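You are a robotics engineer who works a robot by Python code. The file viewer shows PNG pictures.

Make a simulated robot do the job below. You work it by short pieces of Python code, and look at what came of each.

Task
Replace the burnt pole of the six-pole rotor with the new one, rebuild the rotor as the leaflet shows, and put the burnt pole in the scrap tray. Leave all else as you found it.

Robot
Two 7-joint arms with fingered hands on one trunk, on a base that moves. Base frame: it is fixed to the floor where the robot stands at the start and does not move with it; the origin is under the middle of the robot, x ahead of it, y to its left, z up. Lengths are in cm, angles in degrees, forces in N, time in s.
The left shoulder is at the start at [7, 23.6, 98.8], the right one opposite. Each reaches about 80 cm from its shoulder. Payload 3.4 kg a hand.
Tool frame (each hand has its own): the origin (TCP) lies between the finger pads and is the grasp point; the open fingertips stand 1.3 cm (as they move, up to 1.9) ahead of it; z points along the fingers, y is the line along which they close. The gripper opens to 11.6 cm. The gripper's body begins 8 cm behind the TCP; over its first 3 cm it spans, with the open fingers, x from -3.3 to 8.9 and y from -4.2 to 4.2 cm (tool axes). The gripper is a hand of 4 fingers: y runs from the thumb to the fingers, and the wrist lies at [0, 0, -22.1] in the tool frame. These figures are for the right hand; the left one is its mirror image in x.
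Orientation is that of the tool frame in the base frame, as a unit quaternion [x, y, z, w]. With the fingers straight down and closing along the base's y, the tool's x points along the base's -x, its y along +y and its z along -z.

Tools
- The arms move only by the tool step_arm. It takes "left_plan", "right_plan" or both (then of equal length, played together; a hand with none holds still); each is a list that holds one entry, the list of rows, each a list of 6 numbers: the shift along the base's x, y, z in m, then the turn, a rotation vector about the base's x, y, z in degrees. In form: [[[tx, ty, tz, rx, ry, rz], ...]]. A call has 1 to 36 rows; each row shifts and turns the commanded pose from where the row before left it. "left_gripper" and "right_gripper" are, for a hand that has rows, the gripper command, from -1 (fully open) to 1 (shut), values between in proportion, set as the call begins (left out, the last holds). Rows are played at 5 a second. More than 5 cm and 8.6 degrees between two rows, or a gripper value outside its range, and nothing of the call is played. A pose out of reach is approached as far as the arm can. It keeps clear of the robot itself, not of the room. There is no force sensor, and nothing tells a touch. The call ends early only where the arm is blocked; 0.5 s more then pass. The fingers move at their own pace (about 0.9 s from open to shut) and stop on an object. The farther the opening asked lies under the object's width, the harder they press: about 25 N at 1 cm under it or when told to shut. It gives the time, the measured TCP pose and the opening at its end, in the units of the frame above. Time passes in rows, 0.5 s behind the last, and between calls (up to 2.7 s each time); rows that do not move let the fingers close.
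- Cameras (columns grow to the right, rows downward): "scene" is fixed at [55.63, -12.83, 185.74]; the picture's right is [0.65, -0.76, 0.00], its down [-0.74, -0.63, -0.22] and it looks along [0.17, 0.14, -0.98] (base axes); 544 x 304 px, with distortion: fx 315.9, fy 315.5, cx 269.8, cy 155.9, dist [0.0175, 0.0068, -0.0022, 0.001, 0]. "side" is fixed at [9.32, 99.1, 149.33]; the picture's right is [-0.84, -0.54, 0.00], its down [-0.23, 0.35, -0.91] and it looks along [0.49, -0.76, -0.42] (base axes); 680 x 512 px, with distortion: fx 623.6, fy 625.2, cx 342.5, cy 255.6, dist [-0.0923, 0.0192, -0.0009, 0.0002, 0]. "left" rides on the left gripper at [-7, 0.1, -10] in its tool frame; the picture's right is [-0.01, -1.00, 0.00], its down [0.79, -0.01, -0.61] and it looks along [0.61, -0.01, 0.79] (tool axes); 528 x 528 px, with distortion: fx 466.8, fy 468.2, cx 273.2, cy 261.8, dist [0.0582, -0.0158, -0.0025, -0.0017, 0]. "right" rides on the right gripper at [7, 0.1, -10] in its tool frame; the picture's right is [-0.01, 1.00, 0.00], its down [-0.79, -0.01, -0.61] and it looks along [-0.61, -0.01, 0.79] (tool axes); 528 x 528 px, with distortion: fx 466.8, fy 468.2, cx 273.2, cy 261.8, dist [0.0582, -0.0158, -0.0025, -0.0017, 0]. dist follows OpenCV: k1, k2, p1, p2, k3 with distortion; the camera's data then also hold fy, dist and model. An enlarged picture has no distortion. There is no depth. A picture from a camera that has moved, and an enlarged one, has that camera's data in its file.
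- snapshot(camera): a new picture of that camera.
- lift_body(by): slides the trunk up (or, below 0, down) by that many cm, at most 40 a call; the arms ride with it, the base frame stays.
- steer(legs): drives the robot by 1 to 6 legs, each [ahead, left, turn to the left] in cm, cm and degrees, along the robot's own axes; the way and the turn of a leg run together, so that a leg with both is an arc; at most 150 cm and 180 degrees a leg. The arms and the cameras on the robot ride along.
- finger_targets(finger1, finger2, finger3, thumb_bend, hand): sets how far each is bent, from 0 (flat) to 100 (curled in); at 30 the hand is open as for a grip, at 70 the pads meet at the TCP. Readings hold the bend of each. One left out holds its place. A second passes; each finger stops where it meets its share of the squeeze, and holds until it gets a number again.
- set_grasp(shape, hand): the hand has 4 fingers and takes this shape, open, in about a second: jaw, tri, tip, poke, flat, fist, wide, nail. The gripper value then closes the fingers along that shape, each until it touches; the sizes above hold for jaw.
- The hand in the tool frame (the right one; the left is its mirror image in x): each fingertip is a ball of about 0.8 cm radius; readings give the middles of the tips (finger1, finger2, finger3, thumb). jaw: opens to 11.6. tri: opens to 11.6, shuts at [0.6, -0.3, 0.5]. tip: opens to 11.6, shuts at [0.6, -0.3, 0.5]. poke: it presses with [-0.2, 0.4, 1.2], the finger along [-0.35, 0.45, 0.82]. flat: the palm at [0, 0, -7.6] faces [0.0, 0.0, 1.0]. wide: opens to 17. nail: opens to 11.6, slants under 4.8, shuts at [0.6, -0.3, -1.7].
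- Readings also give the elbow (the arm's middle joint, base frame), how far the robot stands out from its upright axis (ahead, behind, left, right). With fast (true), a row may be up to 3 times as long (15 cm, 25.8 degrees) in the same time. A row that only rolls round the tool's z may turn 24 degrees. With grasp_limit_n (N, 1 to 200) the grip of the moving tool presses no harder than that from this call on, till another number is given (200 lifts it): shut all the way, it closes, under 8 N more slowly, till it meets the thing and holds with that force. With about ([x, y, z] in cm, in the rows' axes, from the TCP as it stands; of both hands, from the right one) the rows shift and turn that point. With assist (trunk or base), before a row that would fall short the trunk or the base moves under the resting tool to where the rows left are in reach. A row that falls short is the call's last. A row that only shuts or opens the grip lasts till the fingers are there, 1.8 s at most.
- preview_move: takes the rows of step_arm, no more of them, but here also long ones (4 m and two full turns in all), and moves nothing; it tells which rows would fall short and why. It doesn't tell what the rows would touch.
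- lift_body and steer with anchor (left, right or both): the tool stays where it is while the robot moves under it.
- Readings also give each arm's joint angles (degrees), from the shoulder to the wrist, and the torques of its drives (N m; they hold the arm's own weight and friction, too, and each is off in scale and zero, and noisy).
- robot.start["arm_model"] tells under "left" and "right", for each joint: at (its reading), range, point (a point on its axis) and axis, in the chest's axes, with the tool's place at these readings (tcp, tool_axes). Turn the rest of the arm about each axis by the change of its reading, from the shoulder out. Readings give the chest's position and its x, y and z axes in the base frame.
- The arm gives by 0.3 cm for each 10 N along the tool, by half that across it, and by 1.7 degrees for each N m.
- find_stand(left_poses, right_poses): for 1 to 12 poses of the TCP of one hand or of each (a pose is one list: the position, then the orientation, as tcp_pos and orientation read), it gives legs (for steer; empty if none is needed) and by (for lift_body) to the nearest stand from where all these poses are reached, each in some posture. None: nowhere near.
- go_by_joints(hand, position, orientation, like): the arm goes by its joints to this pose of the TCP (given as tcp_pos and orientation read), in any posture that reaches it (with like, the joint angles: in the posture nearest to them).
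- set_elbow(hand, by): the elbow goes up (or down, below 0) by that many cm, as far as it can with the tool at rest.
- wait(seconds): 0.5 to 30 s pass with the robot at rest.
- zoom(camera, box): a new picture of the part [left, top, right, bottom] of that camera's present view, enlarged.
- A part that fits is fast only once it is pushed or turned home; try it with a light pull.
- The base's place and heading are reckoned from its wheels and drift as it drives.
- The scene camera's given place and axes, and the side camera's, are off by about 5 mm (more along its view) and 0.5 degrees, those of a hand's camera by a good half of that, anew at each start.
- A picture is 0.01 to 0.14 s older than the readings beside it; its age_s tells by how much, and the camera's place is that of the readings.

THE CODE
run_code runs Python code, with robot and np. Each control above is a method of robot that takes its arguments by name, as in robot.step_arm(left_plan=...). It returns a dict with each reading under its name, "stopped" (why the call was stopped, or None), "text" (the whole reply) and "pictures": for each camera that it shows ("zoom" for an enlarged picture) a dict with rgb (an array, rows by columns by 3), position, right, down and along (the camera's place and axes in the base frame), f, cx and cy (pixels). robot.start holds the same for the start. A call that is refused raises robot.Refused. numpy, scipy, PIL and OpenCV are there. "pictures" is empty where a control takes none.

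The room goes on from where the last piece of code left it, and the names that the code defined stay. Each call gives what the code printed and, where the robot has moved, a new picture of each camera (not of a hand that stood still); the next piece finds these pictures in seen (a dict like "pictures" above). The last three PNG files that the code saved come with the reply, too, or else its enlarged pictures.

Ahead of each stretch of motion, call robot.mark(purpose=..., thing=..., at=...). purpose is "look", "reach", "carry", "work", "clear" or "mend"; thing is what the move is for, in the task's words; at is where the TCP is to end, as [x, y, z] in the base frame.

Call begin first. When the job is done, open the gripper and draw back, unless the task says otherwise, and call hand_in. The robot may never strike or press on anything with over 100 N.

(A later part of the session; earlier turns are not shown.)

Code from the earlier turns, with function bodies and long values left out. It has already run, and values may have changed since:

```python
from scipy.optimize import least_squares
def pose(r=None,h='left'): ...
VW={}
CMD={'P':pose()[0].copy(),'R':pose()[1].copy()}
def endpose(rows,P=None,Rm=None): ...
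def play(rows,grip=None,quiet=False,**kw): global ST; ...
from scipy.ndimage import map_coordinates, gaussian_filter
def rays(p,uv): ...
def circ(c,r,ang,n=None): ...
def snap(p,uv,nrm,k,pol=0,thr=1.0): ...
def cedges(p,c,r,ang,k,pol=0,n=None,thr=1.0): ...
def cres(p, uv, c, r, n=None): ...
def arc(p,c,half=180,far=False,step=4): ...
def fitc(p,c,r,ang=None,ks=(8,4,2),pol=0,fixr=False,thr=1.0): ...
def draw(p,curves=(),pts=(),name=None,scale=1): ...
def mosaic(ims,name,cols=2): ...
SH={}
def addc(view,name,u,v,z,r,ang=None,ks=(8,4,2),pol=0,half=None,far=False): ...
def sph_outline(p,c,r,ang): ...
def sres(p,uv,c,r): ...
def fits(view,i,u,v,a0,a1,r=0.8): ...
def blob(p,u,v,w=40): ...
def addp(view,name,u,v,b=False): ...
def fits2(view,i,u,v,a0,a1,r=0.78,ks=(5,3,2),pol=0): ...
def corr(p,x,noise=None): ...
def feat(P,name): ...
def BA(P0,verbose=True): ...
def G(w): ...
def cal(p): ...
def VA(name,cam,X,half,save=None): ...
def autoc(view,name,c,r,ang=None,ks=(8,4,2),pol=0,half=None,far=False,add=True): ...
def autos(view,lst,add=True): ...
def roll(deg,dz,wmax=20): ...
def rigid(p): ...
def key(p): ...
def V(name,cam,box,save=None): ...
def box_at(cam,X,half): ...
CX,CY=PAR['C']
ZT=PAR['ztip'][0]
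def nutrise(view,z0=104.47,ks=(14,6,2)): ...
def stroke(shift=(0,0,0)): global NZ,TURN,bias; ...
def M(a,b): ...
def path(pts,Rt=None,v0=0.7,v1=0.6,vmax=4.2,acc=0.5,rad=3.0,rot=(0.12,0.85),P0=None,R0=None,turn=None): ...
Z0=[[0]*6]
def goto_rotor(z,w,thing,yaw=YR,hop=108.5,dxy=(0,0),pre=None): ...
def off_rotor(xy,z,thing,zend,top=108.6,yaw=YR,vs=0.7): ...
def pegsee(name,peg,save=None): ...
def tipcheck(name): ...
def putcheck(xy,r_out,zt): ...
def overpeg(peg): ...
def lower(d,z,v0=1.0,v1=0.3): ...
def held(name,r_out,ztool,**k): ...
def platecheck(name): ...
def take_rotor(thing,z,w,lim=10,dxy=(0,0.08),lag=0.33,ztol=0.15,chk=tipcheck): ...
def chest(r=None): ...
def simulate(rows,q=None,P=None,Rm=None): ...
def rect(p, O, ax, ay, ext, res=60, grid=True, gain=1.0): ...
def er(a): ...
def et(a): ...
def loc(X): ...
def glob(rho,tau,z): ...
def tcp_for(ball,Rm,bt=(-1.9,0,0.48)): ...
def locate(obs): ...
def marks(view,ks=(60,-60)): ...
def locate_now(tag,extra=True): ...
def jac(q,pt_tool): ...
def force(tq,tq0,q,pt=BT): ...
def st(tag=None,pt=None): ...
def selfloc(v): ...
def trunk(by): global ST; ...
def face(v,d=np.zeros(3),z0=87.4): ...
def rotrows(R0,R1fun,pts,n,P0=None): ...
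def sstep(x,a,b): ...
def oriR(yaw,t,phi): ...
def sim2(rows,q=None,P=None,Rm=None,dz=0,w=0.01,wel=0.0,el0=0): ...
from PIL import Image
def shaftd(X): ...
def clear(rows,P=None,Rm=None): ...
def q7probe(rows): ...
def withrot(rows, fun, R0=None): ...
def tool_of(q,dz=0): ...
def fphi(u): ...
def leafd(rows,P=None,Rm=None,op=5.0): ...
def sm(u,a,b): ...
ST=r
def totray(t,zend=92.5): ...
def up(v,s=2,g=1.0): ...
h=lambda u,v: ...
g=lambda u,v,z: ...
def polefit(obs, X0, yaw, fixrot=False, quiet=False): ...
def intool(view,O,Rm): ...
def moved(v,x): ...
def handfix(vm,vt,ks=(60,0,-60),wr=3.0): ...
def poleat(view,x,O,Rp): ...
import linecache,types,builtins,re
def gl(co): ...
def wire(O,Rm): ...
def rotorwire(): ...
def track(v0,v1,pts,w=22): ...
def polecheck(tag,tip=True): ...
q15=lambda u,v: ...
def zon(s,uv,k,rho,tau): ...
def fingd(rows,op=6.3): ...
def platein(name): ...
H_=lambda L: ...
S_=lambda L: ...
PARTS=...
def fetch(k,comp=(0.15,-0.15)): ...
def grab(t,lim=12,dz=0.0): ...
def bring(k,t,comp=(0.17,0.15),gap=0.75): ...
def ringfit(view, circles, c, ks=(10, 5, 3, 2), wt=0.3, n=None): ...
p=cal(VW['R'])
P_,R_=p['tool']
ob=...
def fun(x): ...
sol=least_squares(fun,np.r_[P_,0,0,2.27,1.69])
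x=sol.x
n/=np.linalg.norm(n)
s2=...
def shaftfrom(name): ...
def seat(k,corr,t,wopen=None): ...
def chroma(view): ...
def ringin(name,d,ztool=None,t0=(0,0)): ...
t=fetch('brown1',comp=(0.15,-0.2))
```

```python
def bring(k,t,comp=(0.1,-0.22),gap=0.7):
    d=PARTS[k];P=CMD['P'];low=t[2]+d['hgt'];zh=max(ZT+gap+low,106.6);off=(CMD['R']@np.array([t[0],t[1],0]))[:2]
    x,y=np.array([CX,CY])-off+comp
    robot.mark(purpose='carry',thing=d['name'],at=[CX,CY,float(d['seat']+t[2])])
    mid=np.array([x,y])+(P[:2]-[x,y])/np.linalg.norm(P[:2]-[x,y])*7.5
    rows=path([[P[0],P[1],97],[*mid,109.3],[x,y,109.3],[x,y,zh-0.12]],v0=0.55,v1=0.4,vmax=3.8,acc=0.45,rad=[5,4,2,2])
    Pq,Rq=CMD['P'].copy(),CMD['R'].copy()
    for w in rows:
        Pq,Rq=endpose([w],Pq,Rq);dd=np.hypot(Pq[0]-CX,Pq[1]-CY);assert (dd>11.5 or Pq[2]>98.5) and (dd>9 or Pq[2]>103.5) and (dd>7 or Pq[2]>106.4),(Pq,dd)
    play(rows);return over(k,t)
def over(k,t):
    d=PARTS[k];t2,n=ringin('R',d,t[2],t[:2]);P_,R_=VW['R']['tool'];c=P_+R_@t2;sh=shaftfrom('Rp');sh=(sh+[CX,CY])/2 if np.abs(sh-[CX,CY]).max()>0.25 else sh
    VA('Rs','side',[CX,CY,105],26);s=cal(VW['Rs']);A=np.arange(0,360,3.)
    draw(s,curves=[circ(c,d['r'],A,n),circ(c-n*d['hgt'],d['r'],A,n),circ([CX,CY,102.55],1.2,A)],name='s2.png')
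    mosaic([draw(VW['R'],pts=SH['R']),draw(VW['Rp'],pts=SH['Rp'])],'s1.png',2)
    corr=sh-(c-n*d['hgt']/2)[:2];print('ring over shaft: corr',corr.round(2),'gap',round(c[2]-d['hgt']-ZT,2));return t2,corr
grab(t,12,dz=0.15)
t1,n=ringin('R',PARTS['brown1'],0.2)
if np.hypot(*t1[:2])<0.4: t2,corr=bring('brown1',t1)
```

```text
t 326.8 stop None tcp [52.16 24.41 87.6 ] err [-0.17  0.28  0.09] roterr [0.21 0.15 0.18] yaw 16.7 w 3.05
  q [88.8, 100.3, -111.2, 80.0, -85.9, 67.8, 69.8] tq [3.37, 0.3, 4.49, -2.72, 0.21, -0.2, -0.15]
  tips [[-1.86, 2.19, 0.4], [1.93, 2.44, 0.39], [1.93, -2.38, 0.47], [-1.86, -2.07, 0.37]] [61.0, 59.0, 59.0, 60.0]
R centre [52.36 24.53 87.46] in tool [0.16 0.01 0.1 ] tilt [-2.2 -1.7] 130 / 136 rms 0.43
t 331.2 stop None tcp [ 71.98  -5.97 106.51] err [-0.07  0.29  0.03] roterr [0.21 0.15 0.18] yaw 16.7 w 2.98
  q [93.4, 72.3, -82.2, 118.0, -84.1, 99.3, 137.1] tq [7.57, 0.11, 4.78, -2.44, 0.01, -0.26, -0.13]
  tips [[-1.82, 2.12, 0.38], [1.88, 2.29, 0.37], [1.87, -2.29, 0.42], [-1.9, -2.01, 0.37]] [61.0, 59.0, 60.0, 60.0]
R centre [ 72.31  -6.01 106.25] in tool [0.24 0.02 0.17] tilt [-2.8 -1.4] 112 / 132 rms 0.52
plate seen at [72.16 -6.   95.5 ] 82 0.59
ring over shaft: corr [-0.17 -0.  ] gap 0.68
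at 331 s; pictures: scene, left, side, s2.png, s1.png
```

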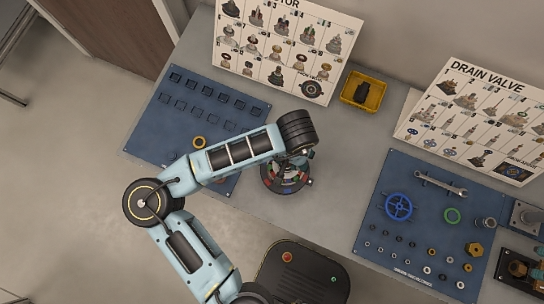

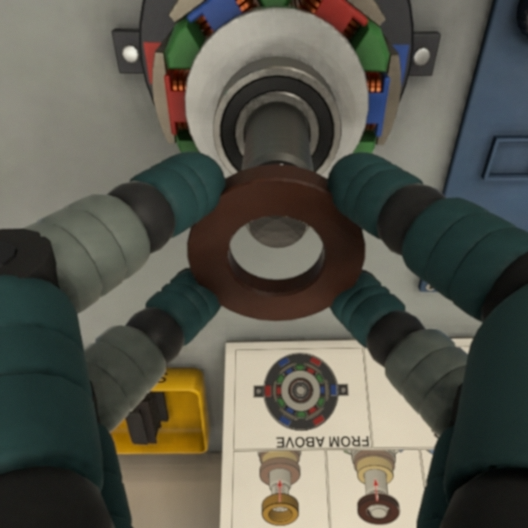

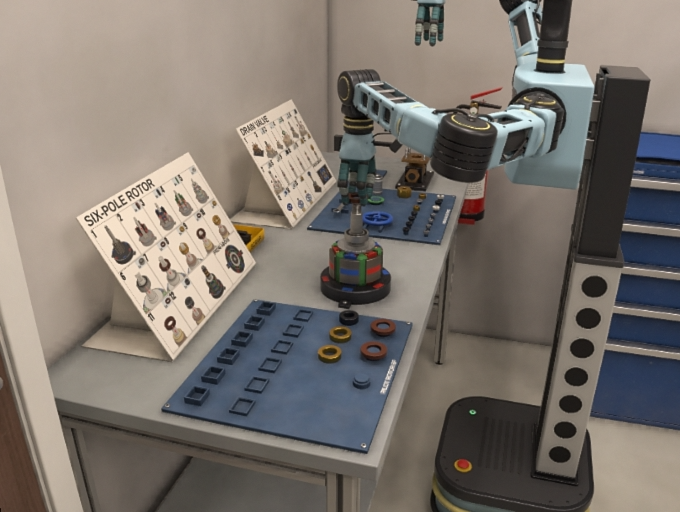

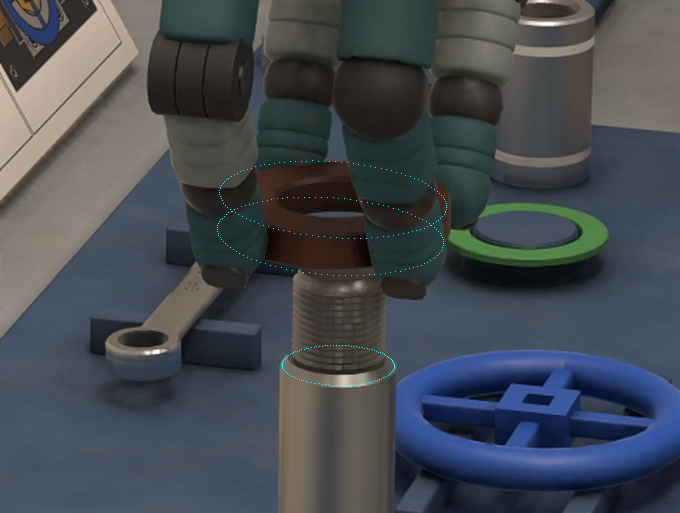

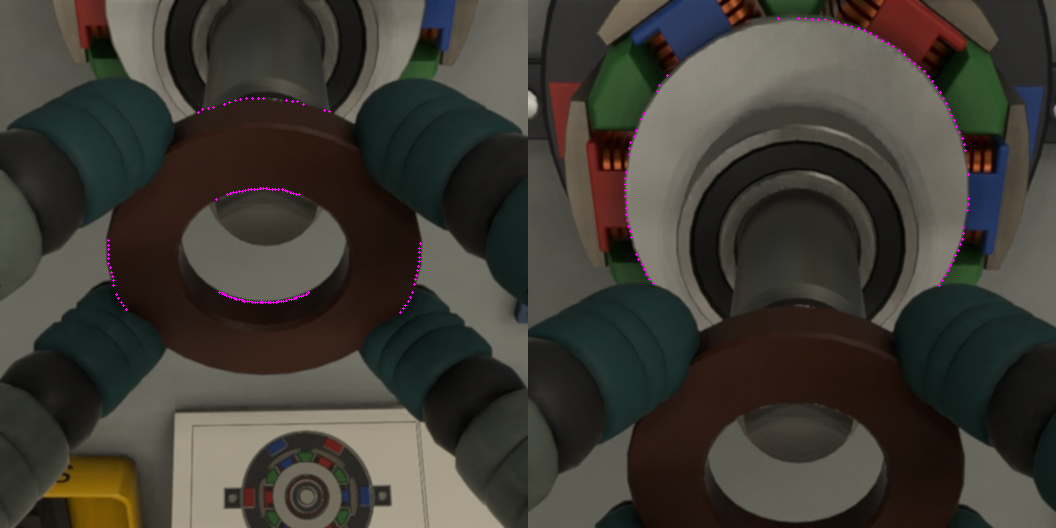

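```python
seat('brown1',np.array([-0.06,0.0]),np.array([0.1,0.02,0.15]))
```

```text
t 332.4 stop None tcp [ 71.79  -5.94 104.94] err [-0.2   0.32  0.32] roterr [0.21 0.15 0.18] yaw 16.7 w 2.98
  q [91.6, 73.0, -83.1, 118.7, -85.8, 97.3, 136.9] tq [7.54, 0.14, 4.97, -2.18, 0.05, -0.23, -0.13]
  tips [[-1.82, 2.12, 0.38], [1.88, 2.29, 0.37], [1.87, -2.29, 0.42], [-1.9, -2.01, 0.37]] [61.0, 59.0, 60.0, 60.0]
at [ 71.9   -5.92 104.91] need [ 0.12 -0.14]
t 334.8 stop None tcp [72.06 -6.18 99.31] err [-0.02  0.19  0.41] roterr [0.21 0.15 0.18] yaw 16.7 w 3.06
  q [85.0, 73.0, -86.6, 119.1, -92.2, 89.8, 137.0] tq [6.49, -1.31, 4.11, -2.11, 0.19, -1.17, -0.19]
  tips [[-1.93, 1.98, 0.36], [1.88, 2.29, 0.37], [1.85, -2.4, 0.42], [-1.94, -2.22, 0.41]] [62.0, 60.0, 59.0, 60.0]
force [-4.2  1.5 -5.4]
above seat 0.16
t 336.2 stop None tcp [72.12 -6.29 98.95] err [0.04 0.08 0.05] roterr [0.21 0.15 0.18] yaw 16.7 w 5.31
  q [84.9, 73.0, -86.7, 119.3, -92.3, 89.5, 137.1] tq [7.91, 0.11, 4.96, -2.09, 0.09, -0.19, -0.15]
  tips [[-1.93, 3.41, 0.41], [1.9, 3.49, 0.4], [1.88, -3.47, 0.52], [-1.79, -3.48, 0.43]] [52.0, 52.0, 52.0, 51.0]
Traceback (most recent call last):
  File "code152", line 1, in <module>
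    seat('brown1',np.array([-0.06,0.0]),np.array([0.1,0.02,0.15]))
    ~~~~^^^^^^^^^^^^^^^^^^^^^^^^^^^^^^^^^^^^^^^^^^^^^^^^^^^^^^^^^^
  File "code149", line 14, in seat
    v=V('Z','left',[114,60,434,380]);up(v,1,1.3).save('s1.png');v=VA('Zs','side',[CX,CY,d['seat']+0.5],34);s=cal(v);A=np.arange(0,360,3.)
                                                                  ~~^^^^^^^^^^^^^^^^^^^^^^^^^^^^^^^^^^^^^^
  File "code24", line 13, in VA
    def VA(name,cam,X,half,save=None): return V(name,cam,box_at(cam,X,half),save)
                                                         ~~~~~~^^^^^^^^^^^^
  File "code32", line 19, in box_at
    u,v=proj(corr(s,PAR[cam]),np.array(X,float))[0];H,W=s['rgb'].shape[:2];hw=half*W/H
             ~~~~^^^^^^^^^^^^
TypeError: 'numpy.ndarray' object is not callable
at 336 s; pictures: scene, left, side, s1.png
```

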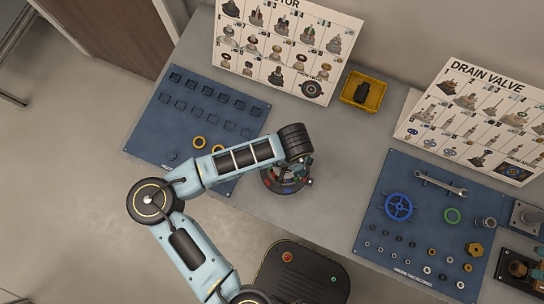

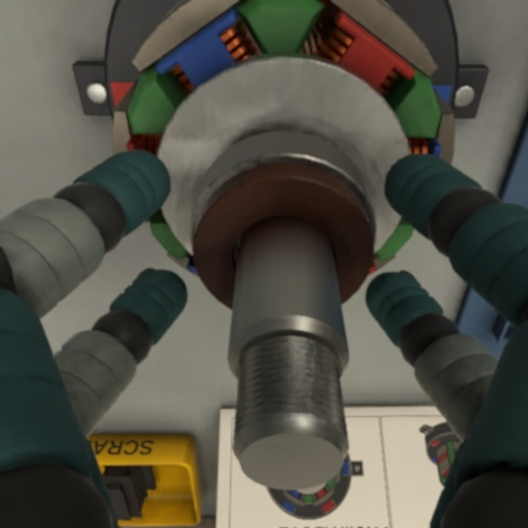

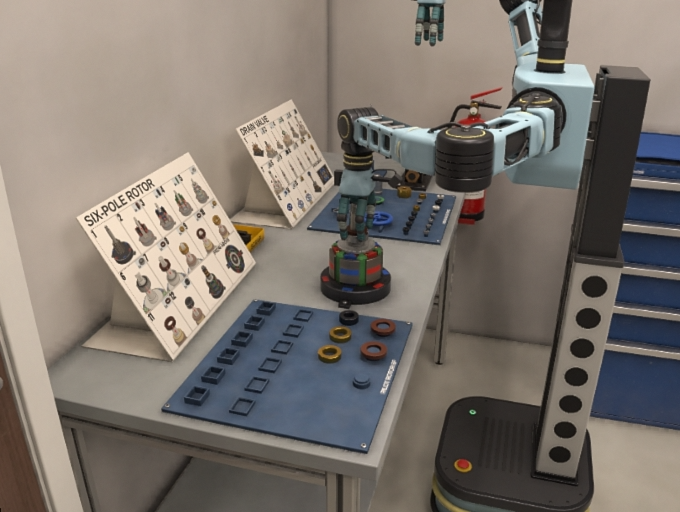

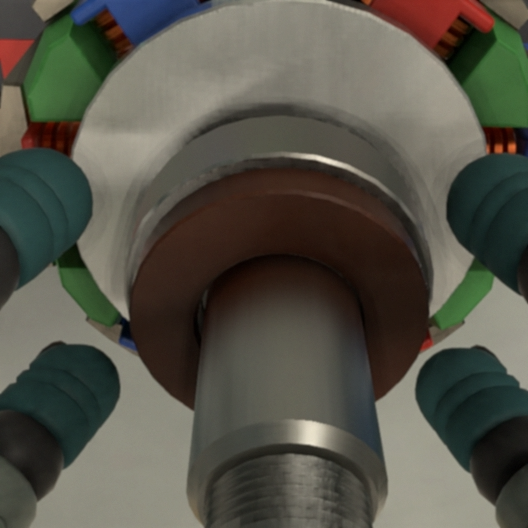

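```python
def restore(name):
    for i in range(160,0,-1):
        src=''.join(linecache.getlines('code%d'%i));m=re.search(r'^def %s\(.*?(?=^\S)'%name,src+'\nX',re.S|re.M)
        if m: exec(m.group(0),globals());print('restored from',i);return
restore('corr')
def seatpic(k):
    d=PARTS[k];v=VA('Zs','side',[CX,CY,d['seat']+0.5],34);s=cal(v);A=np.arange(0,360,3.)
    s['rgb']=np.clip(s['rgb']*1.3,0,255).astype(np.uint8);draw(s,curves=[circ([CX,CY,d['seat']],d['r'],A)],name='s2.png')
T_=tipcheck('T');V('Z','left',[114,60,434,380]);p=cal(VW['Z']);p['position']=p['position']+T_-VW['Z']['tool'][0];A=np.arange(0,360,3.)
p['rgb']=np.clip(p['rgb']*1.6,0,255).astype(np.uint8);draw(p,curves=[circ([CX,CY,99.0],2.4,A),circ([CX,CY,98.19],2.4,A)],name='s3.png');seatpic('brown1')
```

```text
restored from 22
T tip [ 72.12  -6.01 104.75] 59 0.54 by size [ 72.14  -6.01 104.74] -> true tcp [72.14 -6.24 98.99] avg read [72.17 -6.24 98.98]
at 336 s; pictures: s3.png, s2.png
```

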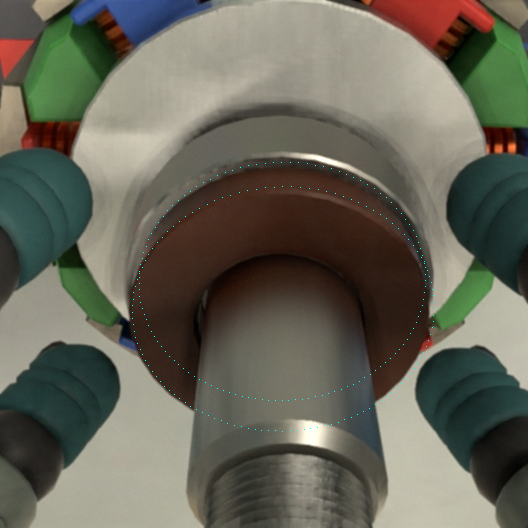

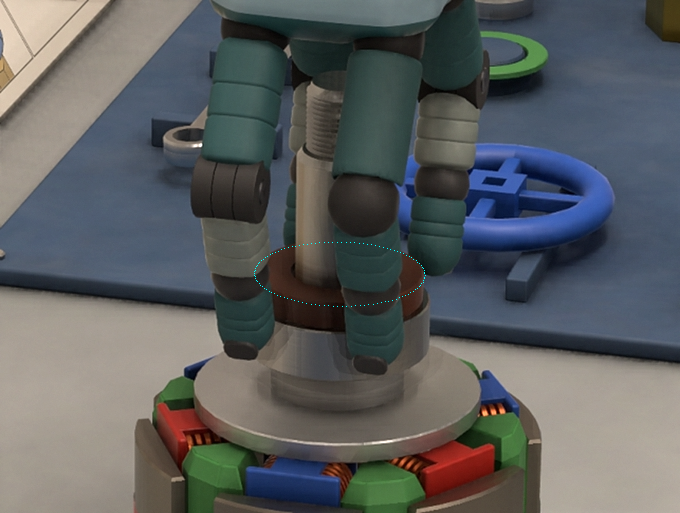

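```python
def ringin(name,d,ztool=None,t0=(0,0)):
    P_,R_=pose();c=np.array([*d['xy'],d['top']]) if ztool is None else P_+R_@[t0[0],t0[1],ztool]
    VA(name,'left',c,150);chroma(name);P_,R_=VW[name]['tool']
    if ztool is not None: c=P_+R_@[t0[0],t0[1],ztool]
    r_,hg=d['r'],d['hgt']
    C=[(r_-0.01,-0.06,[(80,114),(156,205),(247,281)],-1),(r_-0.01,-hg+0.06,[(-20,21)],-1)]
    c,n=ringfit(name,C,c,ks=(24,12,5,3,2),wt=8)
    return R_.T@(c-P_),n
def fingx():
    f=np.abs(np.array(ST['left_fingertips'])[:,1]);return round((((f[1]+f[2])/2)**2-((f[0]+f[3])/2)**2)/7.6,2)
def seat(k,cr,t,wopen=None):
    d=PARTS[k];P=CMD['P'];V('x','left',[134,0,414,280]);P0=VW['x']['tool'][0];goal=P0[:2]+cr
    c=P[:2]+cr;zs=d['seat']+t[2]-0.15;zin=ZT-0.9+t[2]+d['hgt']
    if np.abs(cr).max()<0.22:
        play(path([[*c,P[2]-0.6],[*c,zs]],v0=0.45,v1=0.3,vmax=0.9,acc=0.15,rad=0.2))
    else:
        play(path([[*c,P[2]-0.45],[*c,zin-0.2]],v0=0.35,v1=0.55,vmax=0.6,rad=0.1))
        V('x','left',[134,0,414,280]);P1=VW['x']['tool'][0];e=goal-P1[:2];print('at',P1.round(2),'need',e.round(2))
        assert np.abs(e).max()<0.35 and P1[2]<zin+0.25
        c=CMD['P'][:2]+e*0.6*(np.abs(e)>0.15);L=CMD['P'][2]-zs
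        play(path([[*c,CMD['P'][2]-min(0.5,L/2)],[*c,zs]],v0=0.5,v1=0.3,vmax=1.0,acc=0.2,rad=0.1))
    dz=ST['left_tcp_pos'][2]-(d['seat']+t[2]);print('above seat',round(dz,2))
    assert dz<0.35
    robot.mark(purpose='clear',thing=d['name'],at=[CX,CY,108.0])
    play(Z0,grip=G(wopen or d['w']));seatpic(k);Image.open('s2.png').save('s3.png')
def get(k,comp=(0.05,-0.3),lim=12):
    t=fetch(k,comp=comp);assert np.hypot(*t[:2])<0.6 and -0.15<t[2]<0.45,t
    grab(t,lim);t1,n=ringin('R',PARTS[k],t[2]);print('x by fingers',fingx());assert np.hypot(*t1[:2])<0.4
    t1[0]=(t1[0]+fingx())/2
    t2,cr=bring(k,t1);print('x by fingers',fingx());return t2,cr
t2,cr=get('brass1')
```

```text
t 340.4 stop None tcp [61.29 20.6  87.12] err [0.03 0.16 0.17] roterr [0.21 0.15 0.18] yaw 16.7 w 4.51
  q [67.4, 88.1, -90.4, 80.3, -86.9, 67.0, 82.5] tq [4.48, 3.36, 3.13, -2.57, 0.08, -0.17, -0.09]
  tips [[-1.89, 3.05, 0.53], [1.86, 3.09, 0.48], [1.92, -3.12, 0.52], [-1.78, -3.09, 0.5]] [55.0, 54.0, 54.0, 54.0]
R centre [61.2  20.78 87.  ] in tool [-0.06 -0.17  0.16] tilt [0. 0.] 79 / 80 rms 0.38
t 341.9 stop None tcp [61.1  20.85 87.13] err [-0.05  0.26  0.18] roterr [0.34 0.05 0.18] yaw 16.7 w 2.22
  q [67.3, 88.4, -90.4, 80.2, -86.9, 66.9, 82.3] tq [4.18, 3.56, 3.41, -2.04, 0.36, -0.24, -0.19]
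  tips [[-1.92, 1.88, 0.37], [1.88, 1.98, 0.37], [1.85, -1.81, 0.57], [-1.93, -1.66, 0.42]] [62.0, 62.0, 63.0, 63.0]
R centre [61.25 20.84 87.03] in tool [0.06 0.1  0.13] tilt [0. 0.] 79 / 80 rms 0.38
x by fingers 0.06
t 346.0 stop None tcp [ 72.09  -5.86 106.93] err [-0.04  0.28  0.2 ] roterr [0.21 0.15 0.18] yaw 16.7 w 2.25
  q [82.2, 71.3, -69.0, 117.5, -86.1, 103.4, 137.0] tq [7.93, 0.93, 4.78, -2.34, 0.1, -0.21, -0.16]
  tips [[-1.92, 1.78, 0.39], [1.9, 1.97, 0.31], [1.88, -1.8, 0.46], [-1.89, -1.52, 0.36]] [63.0, 63.0, 64.0, 63.0]
R centre [ 72.23  -5.93 106.71] in tool [0.11 0.1  0.2 ] tilt [ 0.7 -0. ] 69 / 80 rms 0.44
plate seen at [72.12 -6.01 95.5 ] 83 0.62
ring over shaft: corr [-0.1  -0.08] gap 0.7
x by fingers 0.11
at 346 s; pictures: scene, left, side, s2.png, s1.png
```

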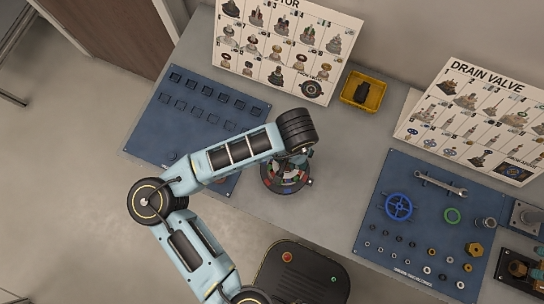

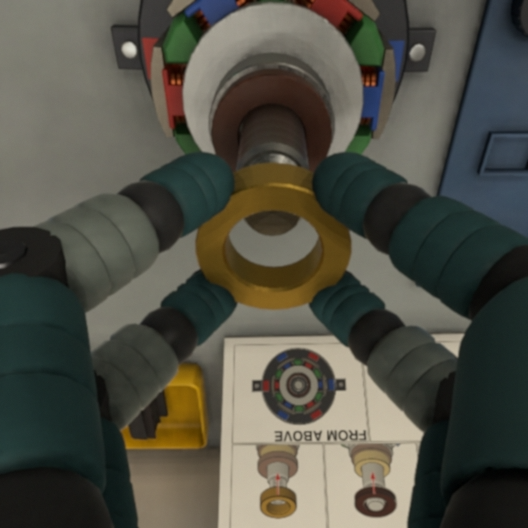

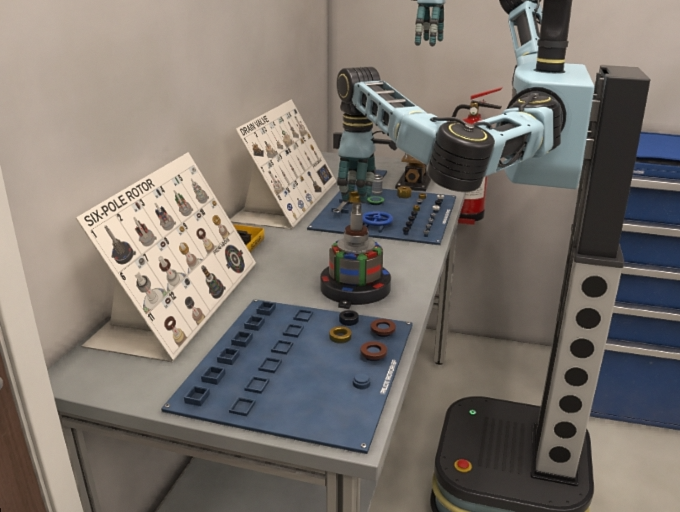

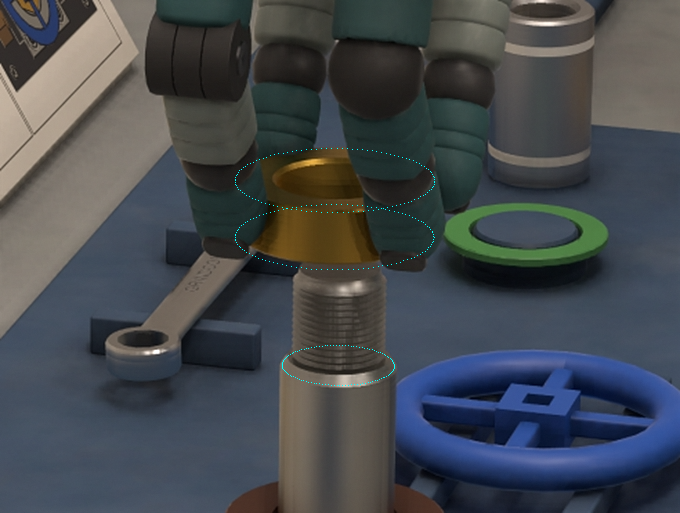

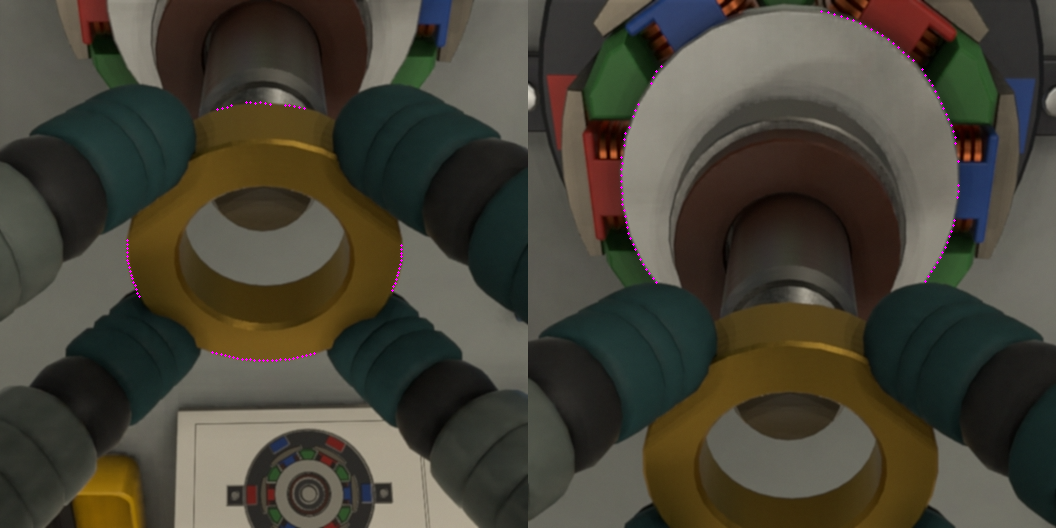

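```python
seat('brass1',np.array([0.0,-0.05]),t2)
t2,cr=get('brown2')
```

```text
t 349.1 stop None tcp [ 72.03  -6.09 100.61] err [-0.1  0.1  0.3] roterr [0.21 0.15 0.18] yaw 16.7 w 2.1
  q [75.6, 72.5, -73.5, 119.0, -92.7, 94.7, 136.7] tq [7.94, 0.88, 4.84, -1.8, 0.08, -0.81, -0.15]
  tips [[-1.92, 1.78, 0.39], [1.89, 1.72, 0.4], [1.88, -1.8, 0.46], [-1.85, -1.7, 0.43]] [63.0, 63.0, 63.0, 64.0]
above seat 0.15
t 350.4 stop None tcp [ 72.08  -6.14 100.59] err [-0.05  0.05  0.28] roterr [0.21 0.15 0.18] yaw 16.7 w 4.74
  q [75.6, 72.5, -73.4, 119.0, -92.7, 94.6, 136.7] tq [7.64, 1.87, 4.69, -2.03, 0.12, -0.13, -0.16]
  tips [[-1.89, 3.18, 0.31], [1.98, 3.14, 0.4], [1.88, -3.12, 0.53], [-1.94, -3.2, 0.54]] [54.0, 54.0, 54.0, 54.0]
t 354.3 stop None tcp [54.79 16.31 87.26] err [-0.02  0.31  0.06] roterr [0.21 0.15 0.18] yaw 16.7 w 5.15
  q [68.8, 103.8, -96.0, 100.6, -90.1, 62.9, 87.5] tq [2.44, 3.41, 4.46, -2.44, 0.01, -0.22, -0.11]
  tips [[-1.84, 3.42, 0.42], [1.87, 3.45, 0.43], [1.89, -3.4, 0.43], [-1.87, -3.44, 0.4]] [52.0, 52.0, 52.0, 52.0]
R centre [54.7  16.3  87.44] in tool [-0.07 -0.04 -0.27] tilt [-0. -0.] 78 / 80 rms 0.47
Traceback (most recent call last):
  File "code155", line 2, in <module>
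    t2,cr=get('brown2')
          ~~~^^^^^^^^^^
  File "code154", line 27, in get
    t=fetch(k,comp=comp);assert np.hypot(*t[:2])<0.6 and -0.15<t[2]<0.45,t
                                ^^^^^^^^^^^^^^^^^^^^^^^^^^^^^^^^^^^^^^^^
AssertionError: [-0.07474729 -0.0390744  -0.27329491]
at 354 s; pictures: scene, left, side, s2.png, s3.png, s1.png
```

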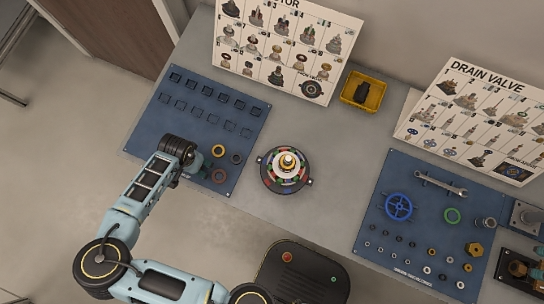

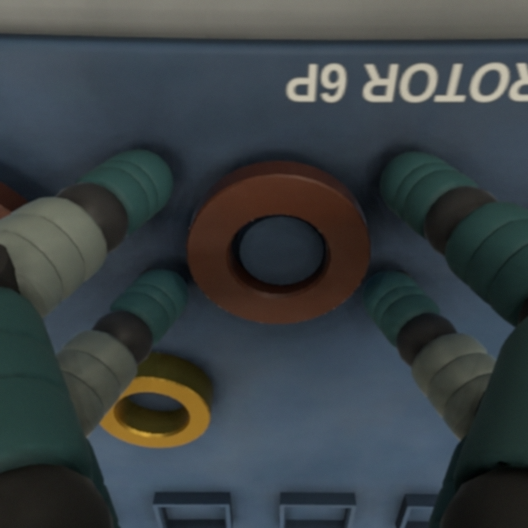

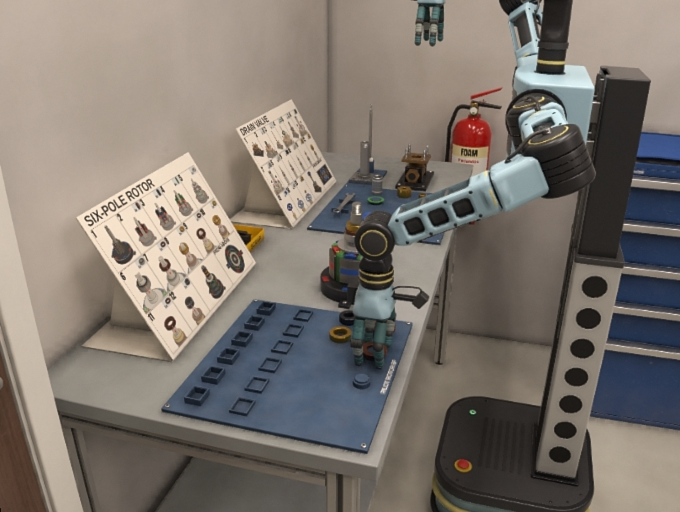

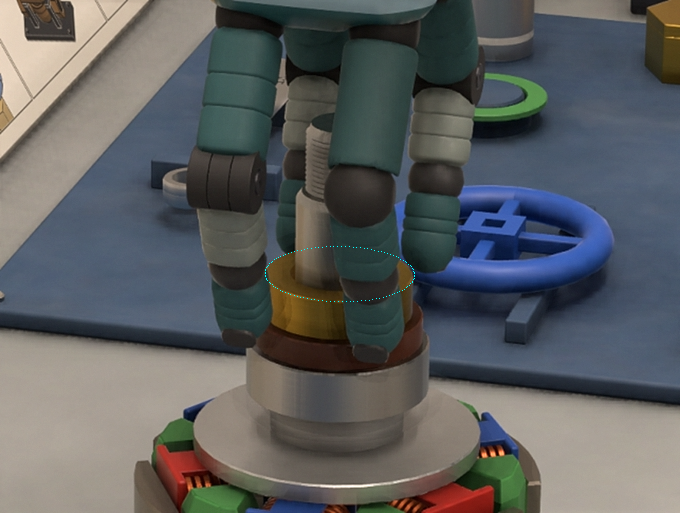

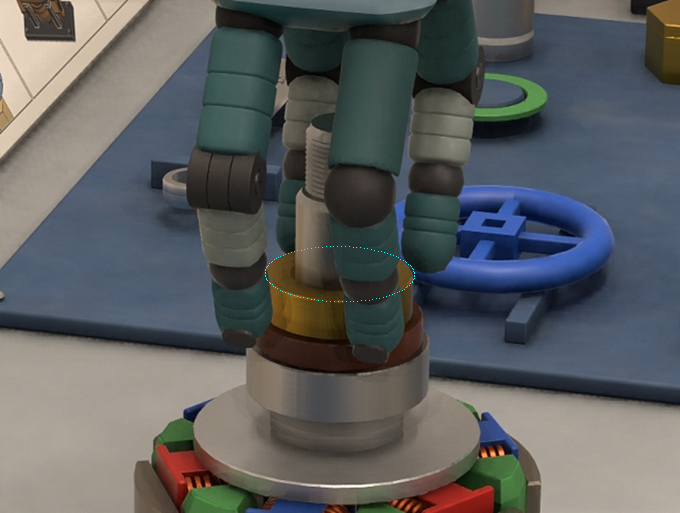

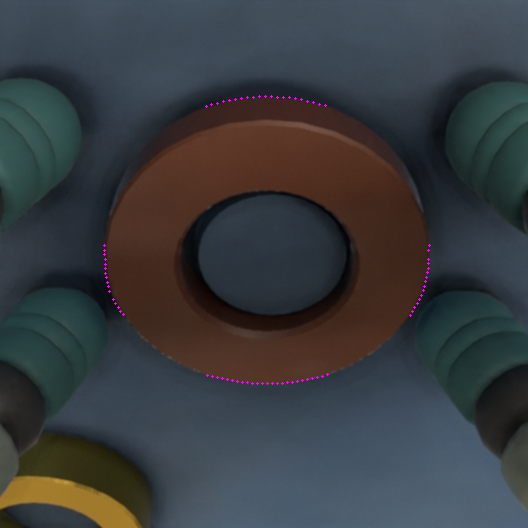

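```python
grab(np.array([0,0,0]),12,dz=0.25)
t1,n=ringin('R',PARTS['brown2'],0.0);print('x by fingers',fingx())
if np.hypot(*t1[:2])<0.4:
    t1[0]=(t1[0]+fingx())/2;t1[2]+=0.08
    t2,cr=bring('brown2',t1);print('x by fingers',fingx())
```

```text
t 356.6 stop None tcp [54.72 16.33 87.5 ] err [-0.09  0.33  0.05] roterr [0.21 0.15 0.18] yaw 16.7 w 3.1
  q [68.9, 104.0, -95.4, 101.0, -90.2, 63.6, 87.8] tq [3.82, 3.06, 5.3, -1.08, 0.49, -0.46, -0.13]
  tips [[-1.92, 2.14, 0.4], [1.99, 2.18, 0.35], [1.95, -2.3, 0.53], [-1.84, -2.28, 0.36]] [61.0, 60.0, 60.0, 59.0]
R centre [54.76 16.37 87.46] in tool [ 0.04 -0.03  0.01] tilt [-0.5 -0. ] 80 / 80 rms 0.37
x by fingers 0.02
t 361.7 stop None tcp [ 72.33  -5.84 106.68] err [0.13 0.42 0.2 ] roterr [0.21 0.15 0.18] yaw 16.7 w 3.05
  q [82.8, 71.2, -70.4, 117.1, -86.5, 102.6, 136.7] tq [8.15, 1.03, 4.85, -2.65, 0.08, -0.15, -0.15]
  tips [[-1.9, 2.14, 0.44], [1.99, 2.18, 0.35], [1.95, -2.3, 0.53], [-1.91, -2.17, 0.5]] [61.0, 60.0, 60.0, 60.0]
R centre [ 72.52  -5.71 106.51] in tool [ 0.17 -0.03  0.1 ] tilt [ 0.4 -0. ] 67 / 75 rms 0.37
plate seen at [72.17 -5.98 95.5 ] 83 0.61
ring over shaft: corr [-0.35 -0.28] gap 0.93
x by fingers 0.05
at 362 s; pictures: scene, left, side, s2.png, s1.png
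```

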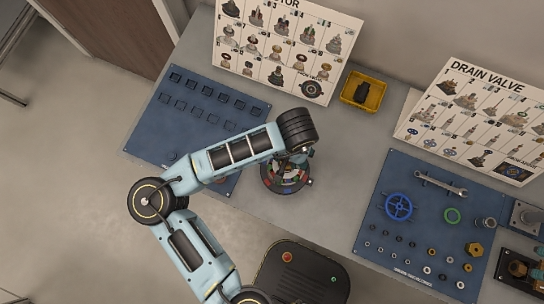

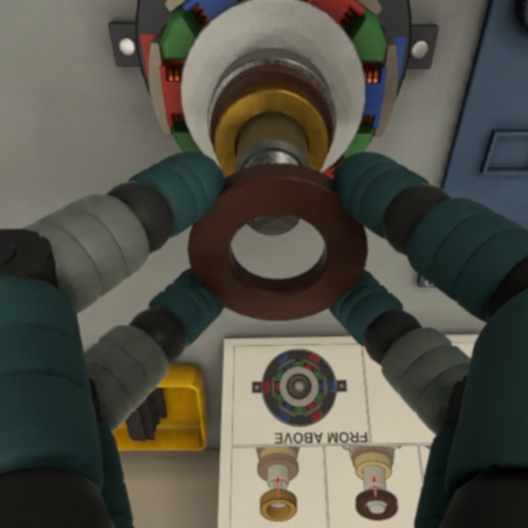

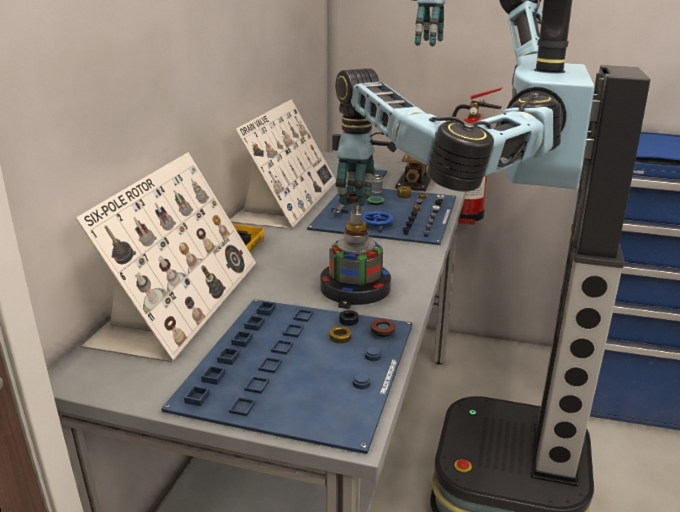

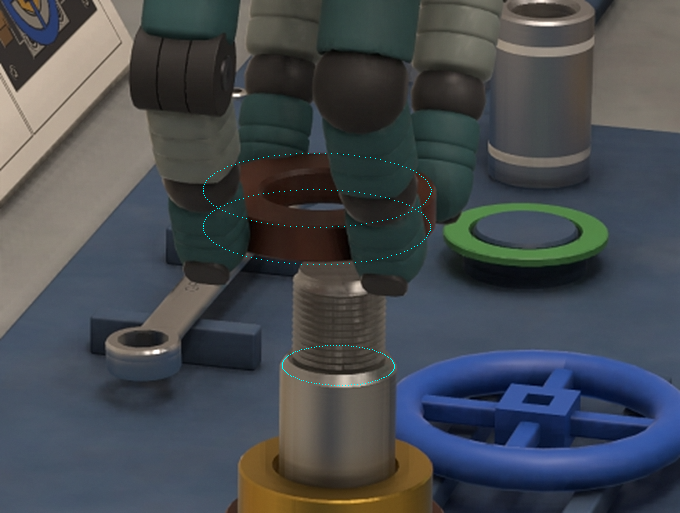

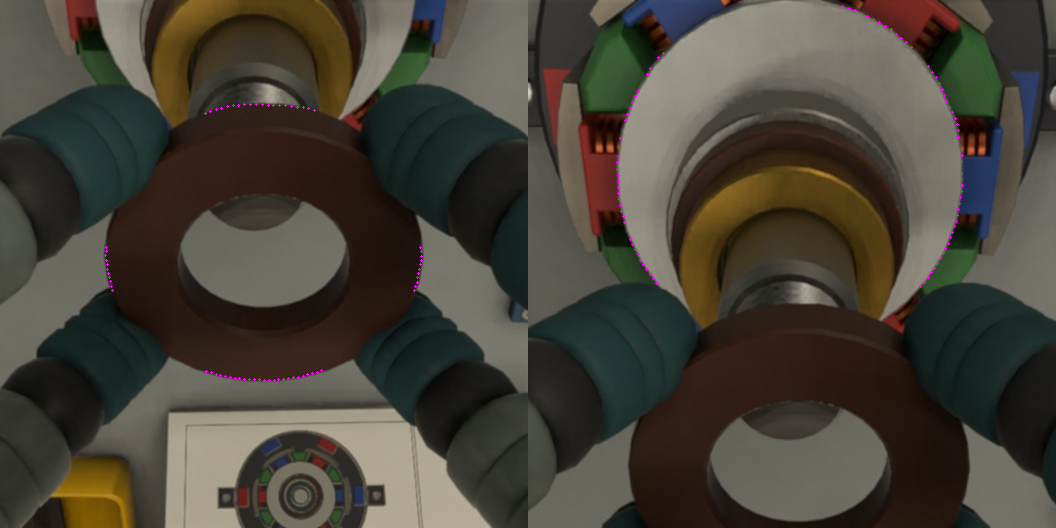

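```python
seat('brown2',np.array([-0.15,-0.06]),np.array([0.06,-0.03,0.08]))
t2,cr=get('brass2')
```

```text
t 364.6 stop None tcp [ 71.93  -6.02 101.2 ] err [-0.12  0.3   0.19] roterr [0.21 0.15 0.18] yaw 16.7 w 3.04
  q [76.5, 72.9, -73.7, 119.5, -92.1, 95.0, 136.8] tq [7.41, 2.08, 4.68, -1.85, 0.14, -0.14, -0.15]
  tips [[-1.9, 2.14, 0.44], [1.99, 2.18, 0.35], [1.89, -2.26, 0.39], [-1.84, -2.07, 0.43]] [61.0, 60.0, 60.0, 60.0]
above seat 0.04
t 365.7 stop None tcp [ 71.93  -6.01 101.15] err [-0.12  0.31  0.14] roterr [0.21 0.15 0.18] yaw 16.7 w 5.25
  q [76.4, 72.9, -73.7, 119.4, -92.1, 94.9, 136.8] tq [7.56, 1.08, 4.69, -2.14, 0.02, -0.17, -0.18]
  tips [[-1.95, 3.46, 0.38], [1.93, 3.41, 0.37], [1.91, -3.48, 0.48], [-1.81, -3.37, 0.42]] [52.0, 52.0, 52.0, 51.0]
t 369.4 stop None tcp [63.13 14.32 87.15] err [0.   0.43 0.2 ] roterr [0.21 0.15 0.18] yaw 16.7 w 4.49
  q [61.0, 89.9, -84.0, 94.8, -92.3, 67.1, 96.3] tq [3.76, 4.06, 3.13, -2.69, 0.09, 0.03, -0.2]
  tips [[-1.84, 3.07, 0.54], [1.94, 3.09, 0.5], [1.88, -3.09, 0.47], [-1.77, -3.05, 0.59]] [54.0, 54.0, 54.0, 55.0]
R centre [63.14 14.23 87.  ] in tool [-0.03  0.08  0.16] tilt [0.1 0. ] 79 / 80 rms 0.36
t 370.3 stop None tcp [63.08 14.33 87.18] err [-0.05  0.44  0.23] roterr [0.21 0.15 0.18] yaw 16.7 w 2.57
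  q [61.1, 89.9, -83.9, 94.8, -92.3, 67.2, 96.3] tq [4.71, 4.03, 3.07, -2.06, 0.16, -0.15, -0.11]
  tips [[-1.93, 2.31, 0.43], [1.9, 2.28, 0.48], [1.9, -2.26, 0.56], [-1.73, -2.04, 0.5]] [60.0, 60.0, 61.0, 62.0]
R centre [63.13 14.23 87.06] in tool [0.   0.1  0.14] tilt [1. 0.] 80 / 80 rms 0.32
x by fingers 0.06
t 374.1 stop None tcp [ 72.11  -5.65 106.84] err [-0.05  0.49  0.11] roterr [0.21 0.15 0.18] yaw 16.7 w 2.23
  q [76.0, 70.5, -62.5, 117.3, -87.8, 105.0, 136.8] tq [8.08, 2.04, 4.69, -2.76, 0.01, -0.2, -0.21]
  tips [[-1.97, 1.94, 0.38], [1.91, 1.92, 0.35], [1.98, -1.73, 0.44], [-1.88, -1.71, 0.4]] [63.0, 63.0, 64.0, 63.0]
R centre [ 72.23  -5.74 106.61] in tool [0.09 0.12 0.22] tilt [ 0. -0.] 64 / 76 rms 0.38
plate seen at [72.06 -5.91 95.5 ] 72 0.61
ring over shaft: corr [-0.17 -0.17] gap 0.6
x by fingers 0.0
at 374 s; pictures: scene, left, side, s3.png, s2.png, s1.png
```

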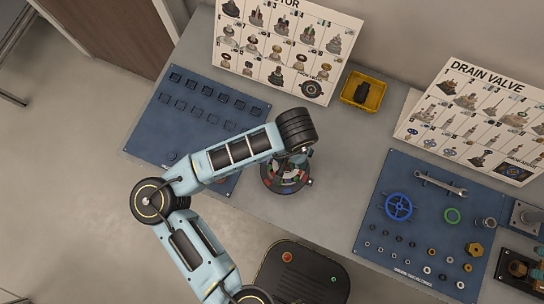

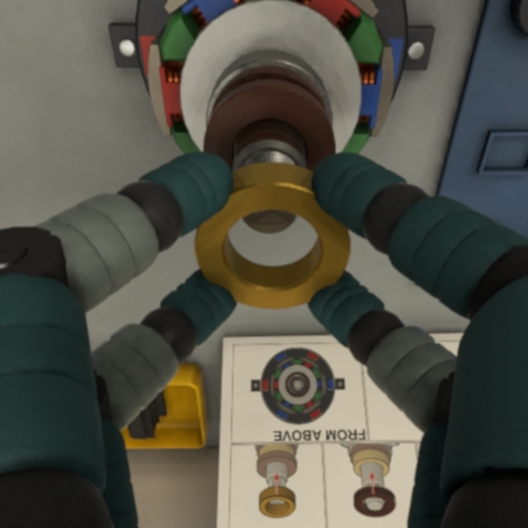

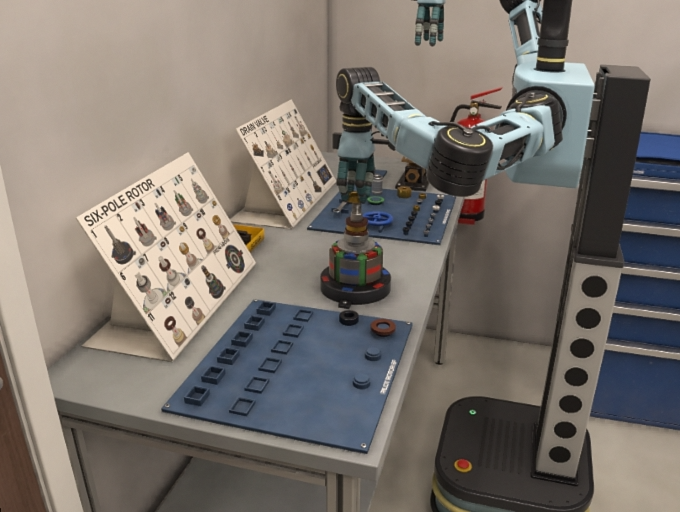

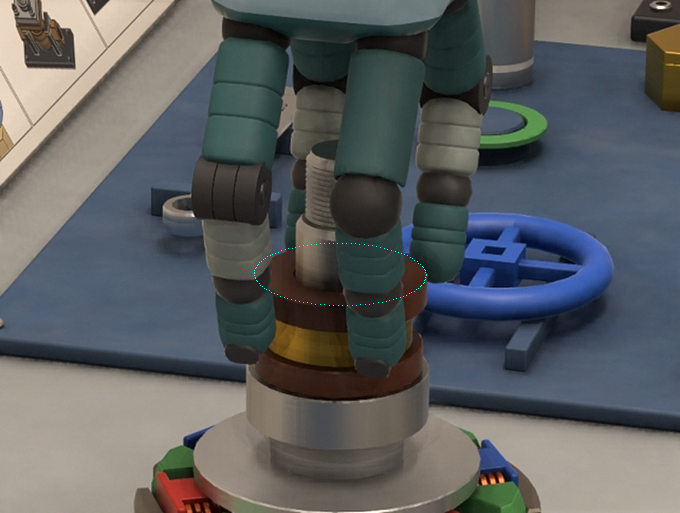

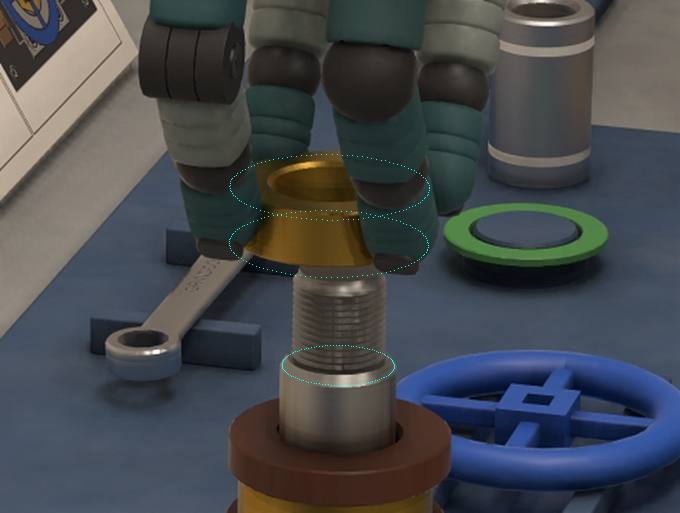

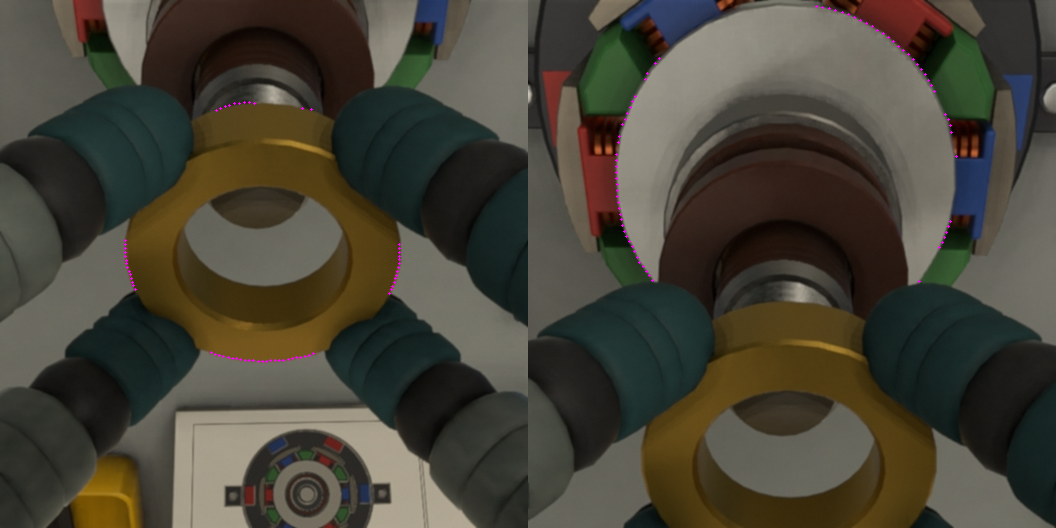

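```python
seat('brass2',np.array([-0.06,-0.1]),np.array([0.05,0.12,0.17]))
PARTS['brown3']['zg']=87.58
t2,cr=get('brown3',comp=(0.05,-0.35))
```

```text
t 376.6 stop None tcp [ 72.04  -5.96 102.37] err [-0.06  0.28  0.02] roterr [0.21 0.15 0.18] yaw 16.7 w 2.17
  q [70.9, 71.7, -65.1, 119.1, -92.3, 98.8, 136.8] tq [7.99, 1.34, 4.57, -0.97, 0.53, -0.66, -0.14]
  tips [[-1.87, 1.8, 0.37], [1.91, 1.92, 0.35], [1.87, -1.81, 0.4], [-1.92, -1.74, 0.34]] [63.0, 63.0, 64.0, 63.0]
above seat -0.13
t 377.8 stop None tcp [ 72.16  -6.08 102.5 ] err [0.06 0.16 0.15] roterr [0.21 0.15 0.18] yaw 16.7 w 4.78
  q [70.9, 71.6, -65.1, 119.1, -92.3, 98.8, 136.9] tq [8.2, 2.37, 4.95, -1.75, 0.06, -0.16, -0.15]
  tips [[-1.95, 3.05, 0.43], [1.9, 3.05, 0.43], [1.89, -3.16, 0.47], [-1.77, -3.17, 0.4]] [54.0, 54.0, 54.0, 53.0]
t 381.3 stop None tcp [57.11  8.32 87.5 ] err [-0.2   0.46  0.12] roterr [0.21 0.15 0.18] yaw 16.7 w 5.2
  q [62.9, 103.4, -91.2, 116.2, -97.3, 62.6, 105.5] tq [2.96, 4.66, 3.94, -1.96, 0.02, -0.21, -0.14]
  tips [[-1.84, 3.22, 0.32], [1.91, 3.46, 0.41], [1.9, -3.39, 0.51], [-1.74, -3.39, 0.37]] [53.0, 52.0, 52.0, 52.0]
R centre [57.12  8.4  87.49] in tool [-0.04 -0.12  0.01] tilt [-0.1 -0. ] 78 / 80 rms 0.4
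t 383.4 stop None tcp [57.1   8.36 87.48] err [-0.21  0.5   0.1 ] roterr [0.21 0.15 0.18] yaw 16.7 w 3.17
  q [62.9, 103.4, -91.2, 116.2, -97.4, 62.6, 105.6] tq [3.38, 2.95, 4.86, -0.87, 0.41, -0.56, -0.12]
  tips [[-1.86, 2.44, 0.39], [1.9, 2.28, 0.44], [1.82, -2.19, 0.39], [-1.81, -2.16, 0.43]] [59.0, 60.0, 61.0, 59.0]
R centre [57.17  8.24 87.48] in tool [-0.04  0.08 -0.01] tilt [-0.6 -0.9] 80 / 80 rms 0.4
x by fingers -0.04
t 387.9 stop None tcp [ 72.2   -6.02 106.53] err [-0.03  0.11  0.05] roterr [0.21 0.15 0.18] yaw 16.7 w 3.09
  q [76.2, 70.6, -63.5, 117.6, -88.0, 104.2, 137.0] tq [8.13, 1.58, 4.62, -2.53, 0.12, -0.15, -0.12]
  tips [[-1.88, 2.28, 0.38], [1.9, 2.28, 0.44], [1.82, -2.19, 0.39], [-1.81, -2.16, 0.43]] [60.0, 60.0, 61.0, 60.0]
R centre [ 72.3   -5.95 106.4 ] in tool [0.06 0.07 0.11] tilt [-0.6 -0. ] 68 / 75 rms 0.36
plate seen at [72.16 -6.02 95.5 ] 90 0.61
ring over shaft: corr [-0.15 -0.07] gap 0.82
x by fingers 0.01
at 388 s; pictures: scene, left, side, s3.png, s2.png, s1.png
```

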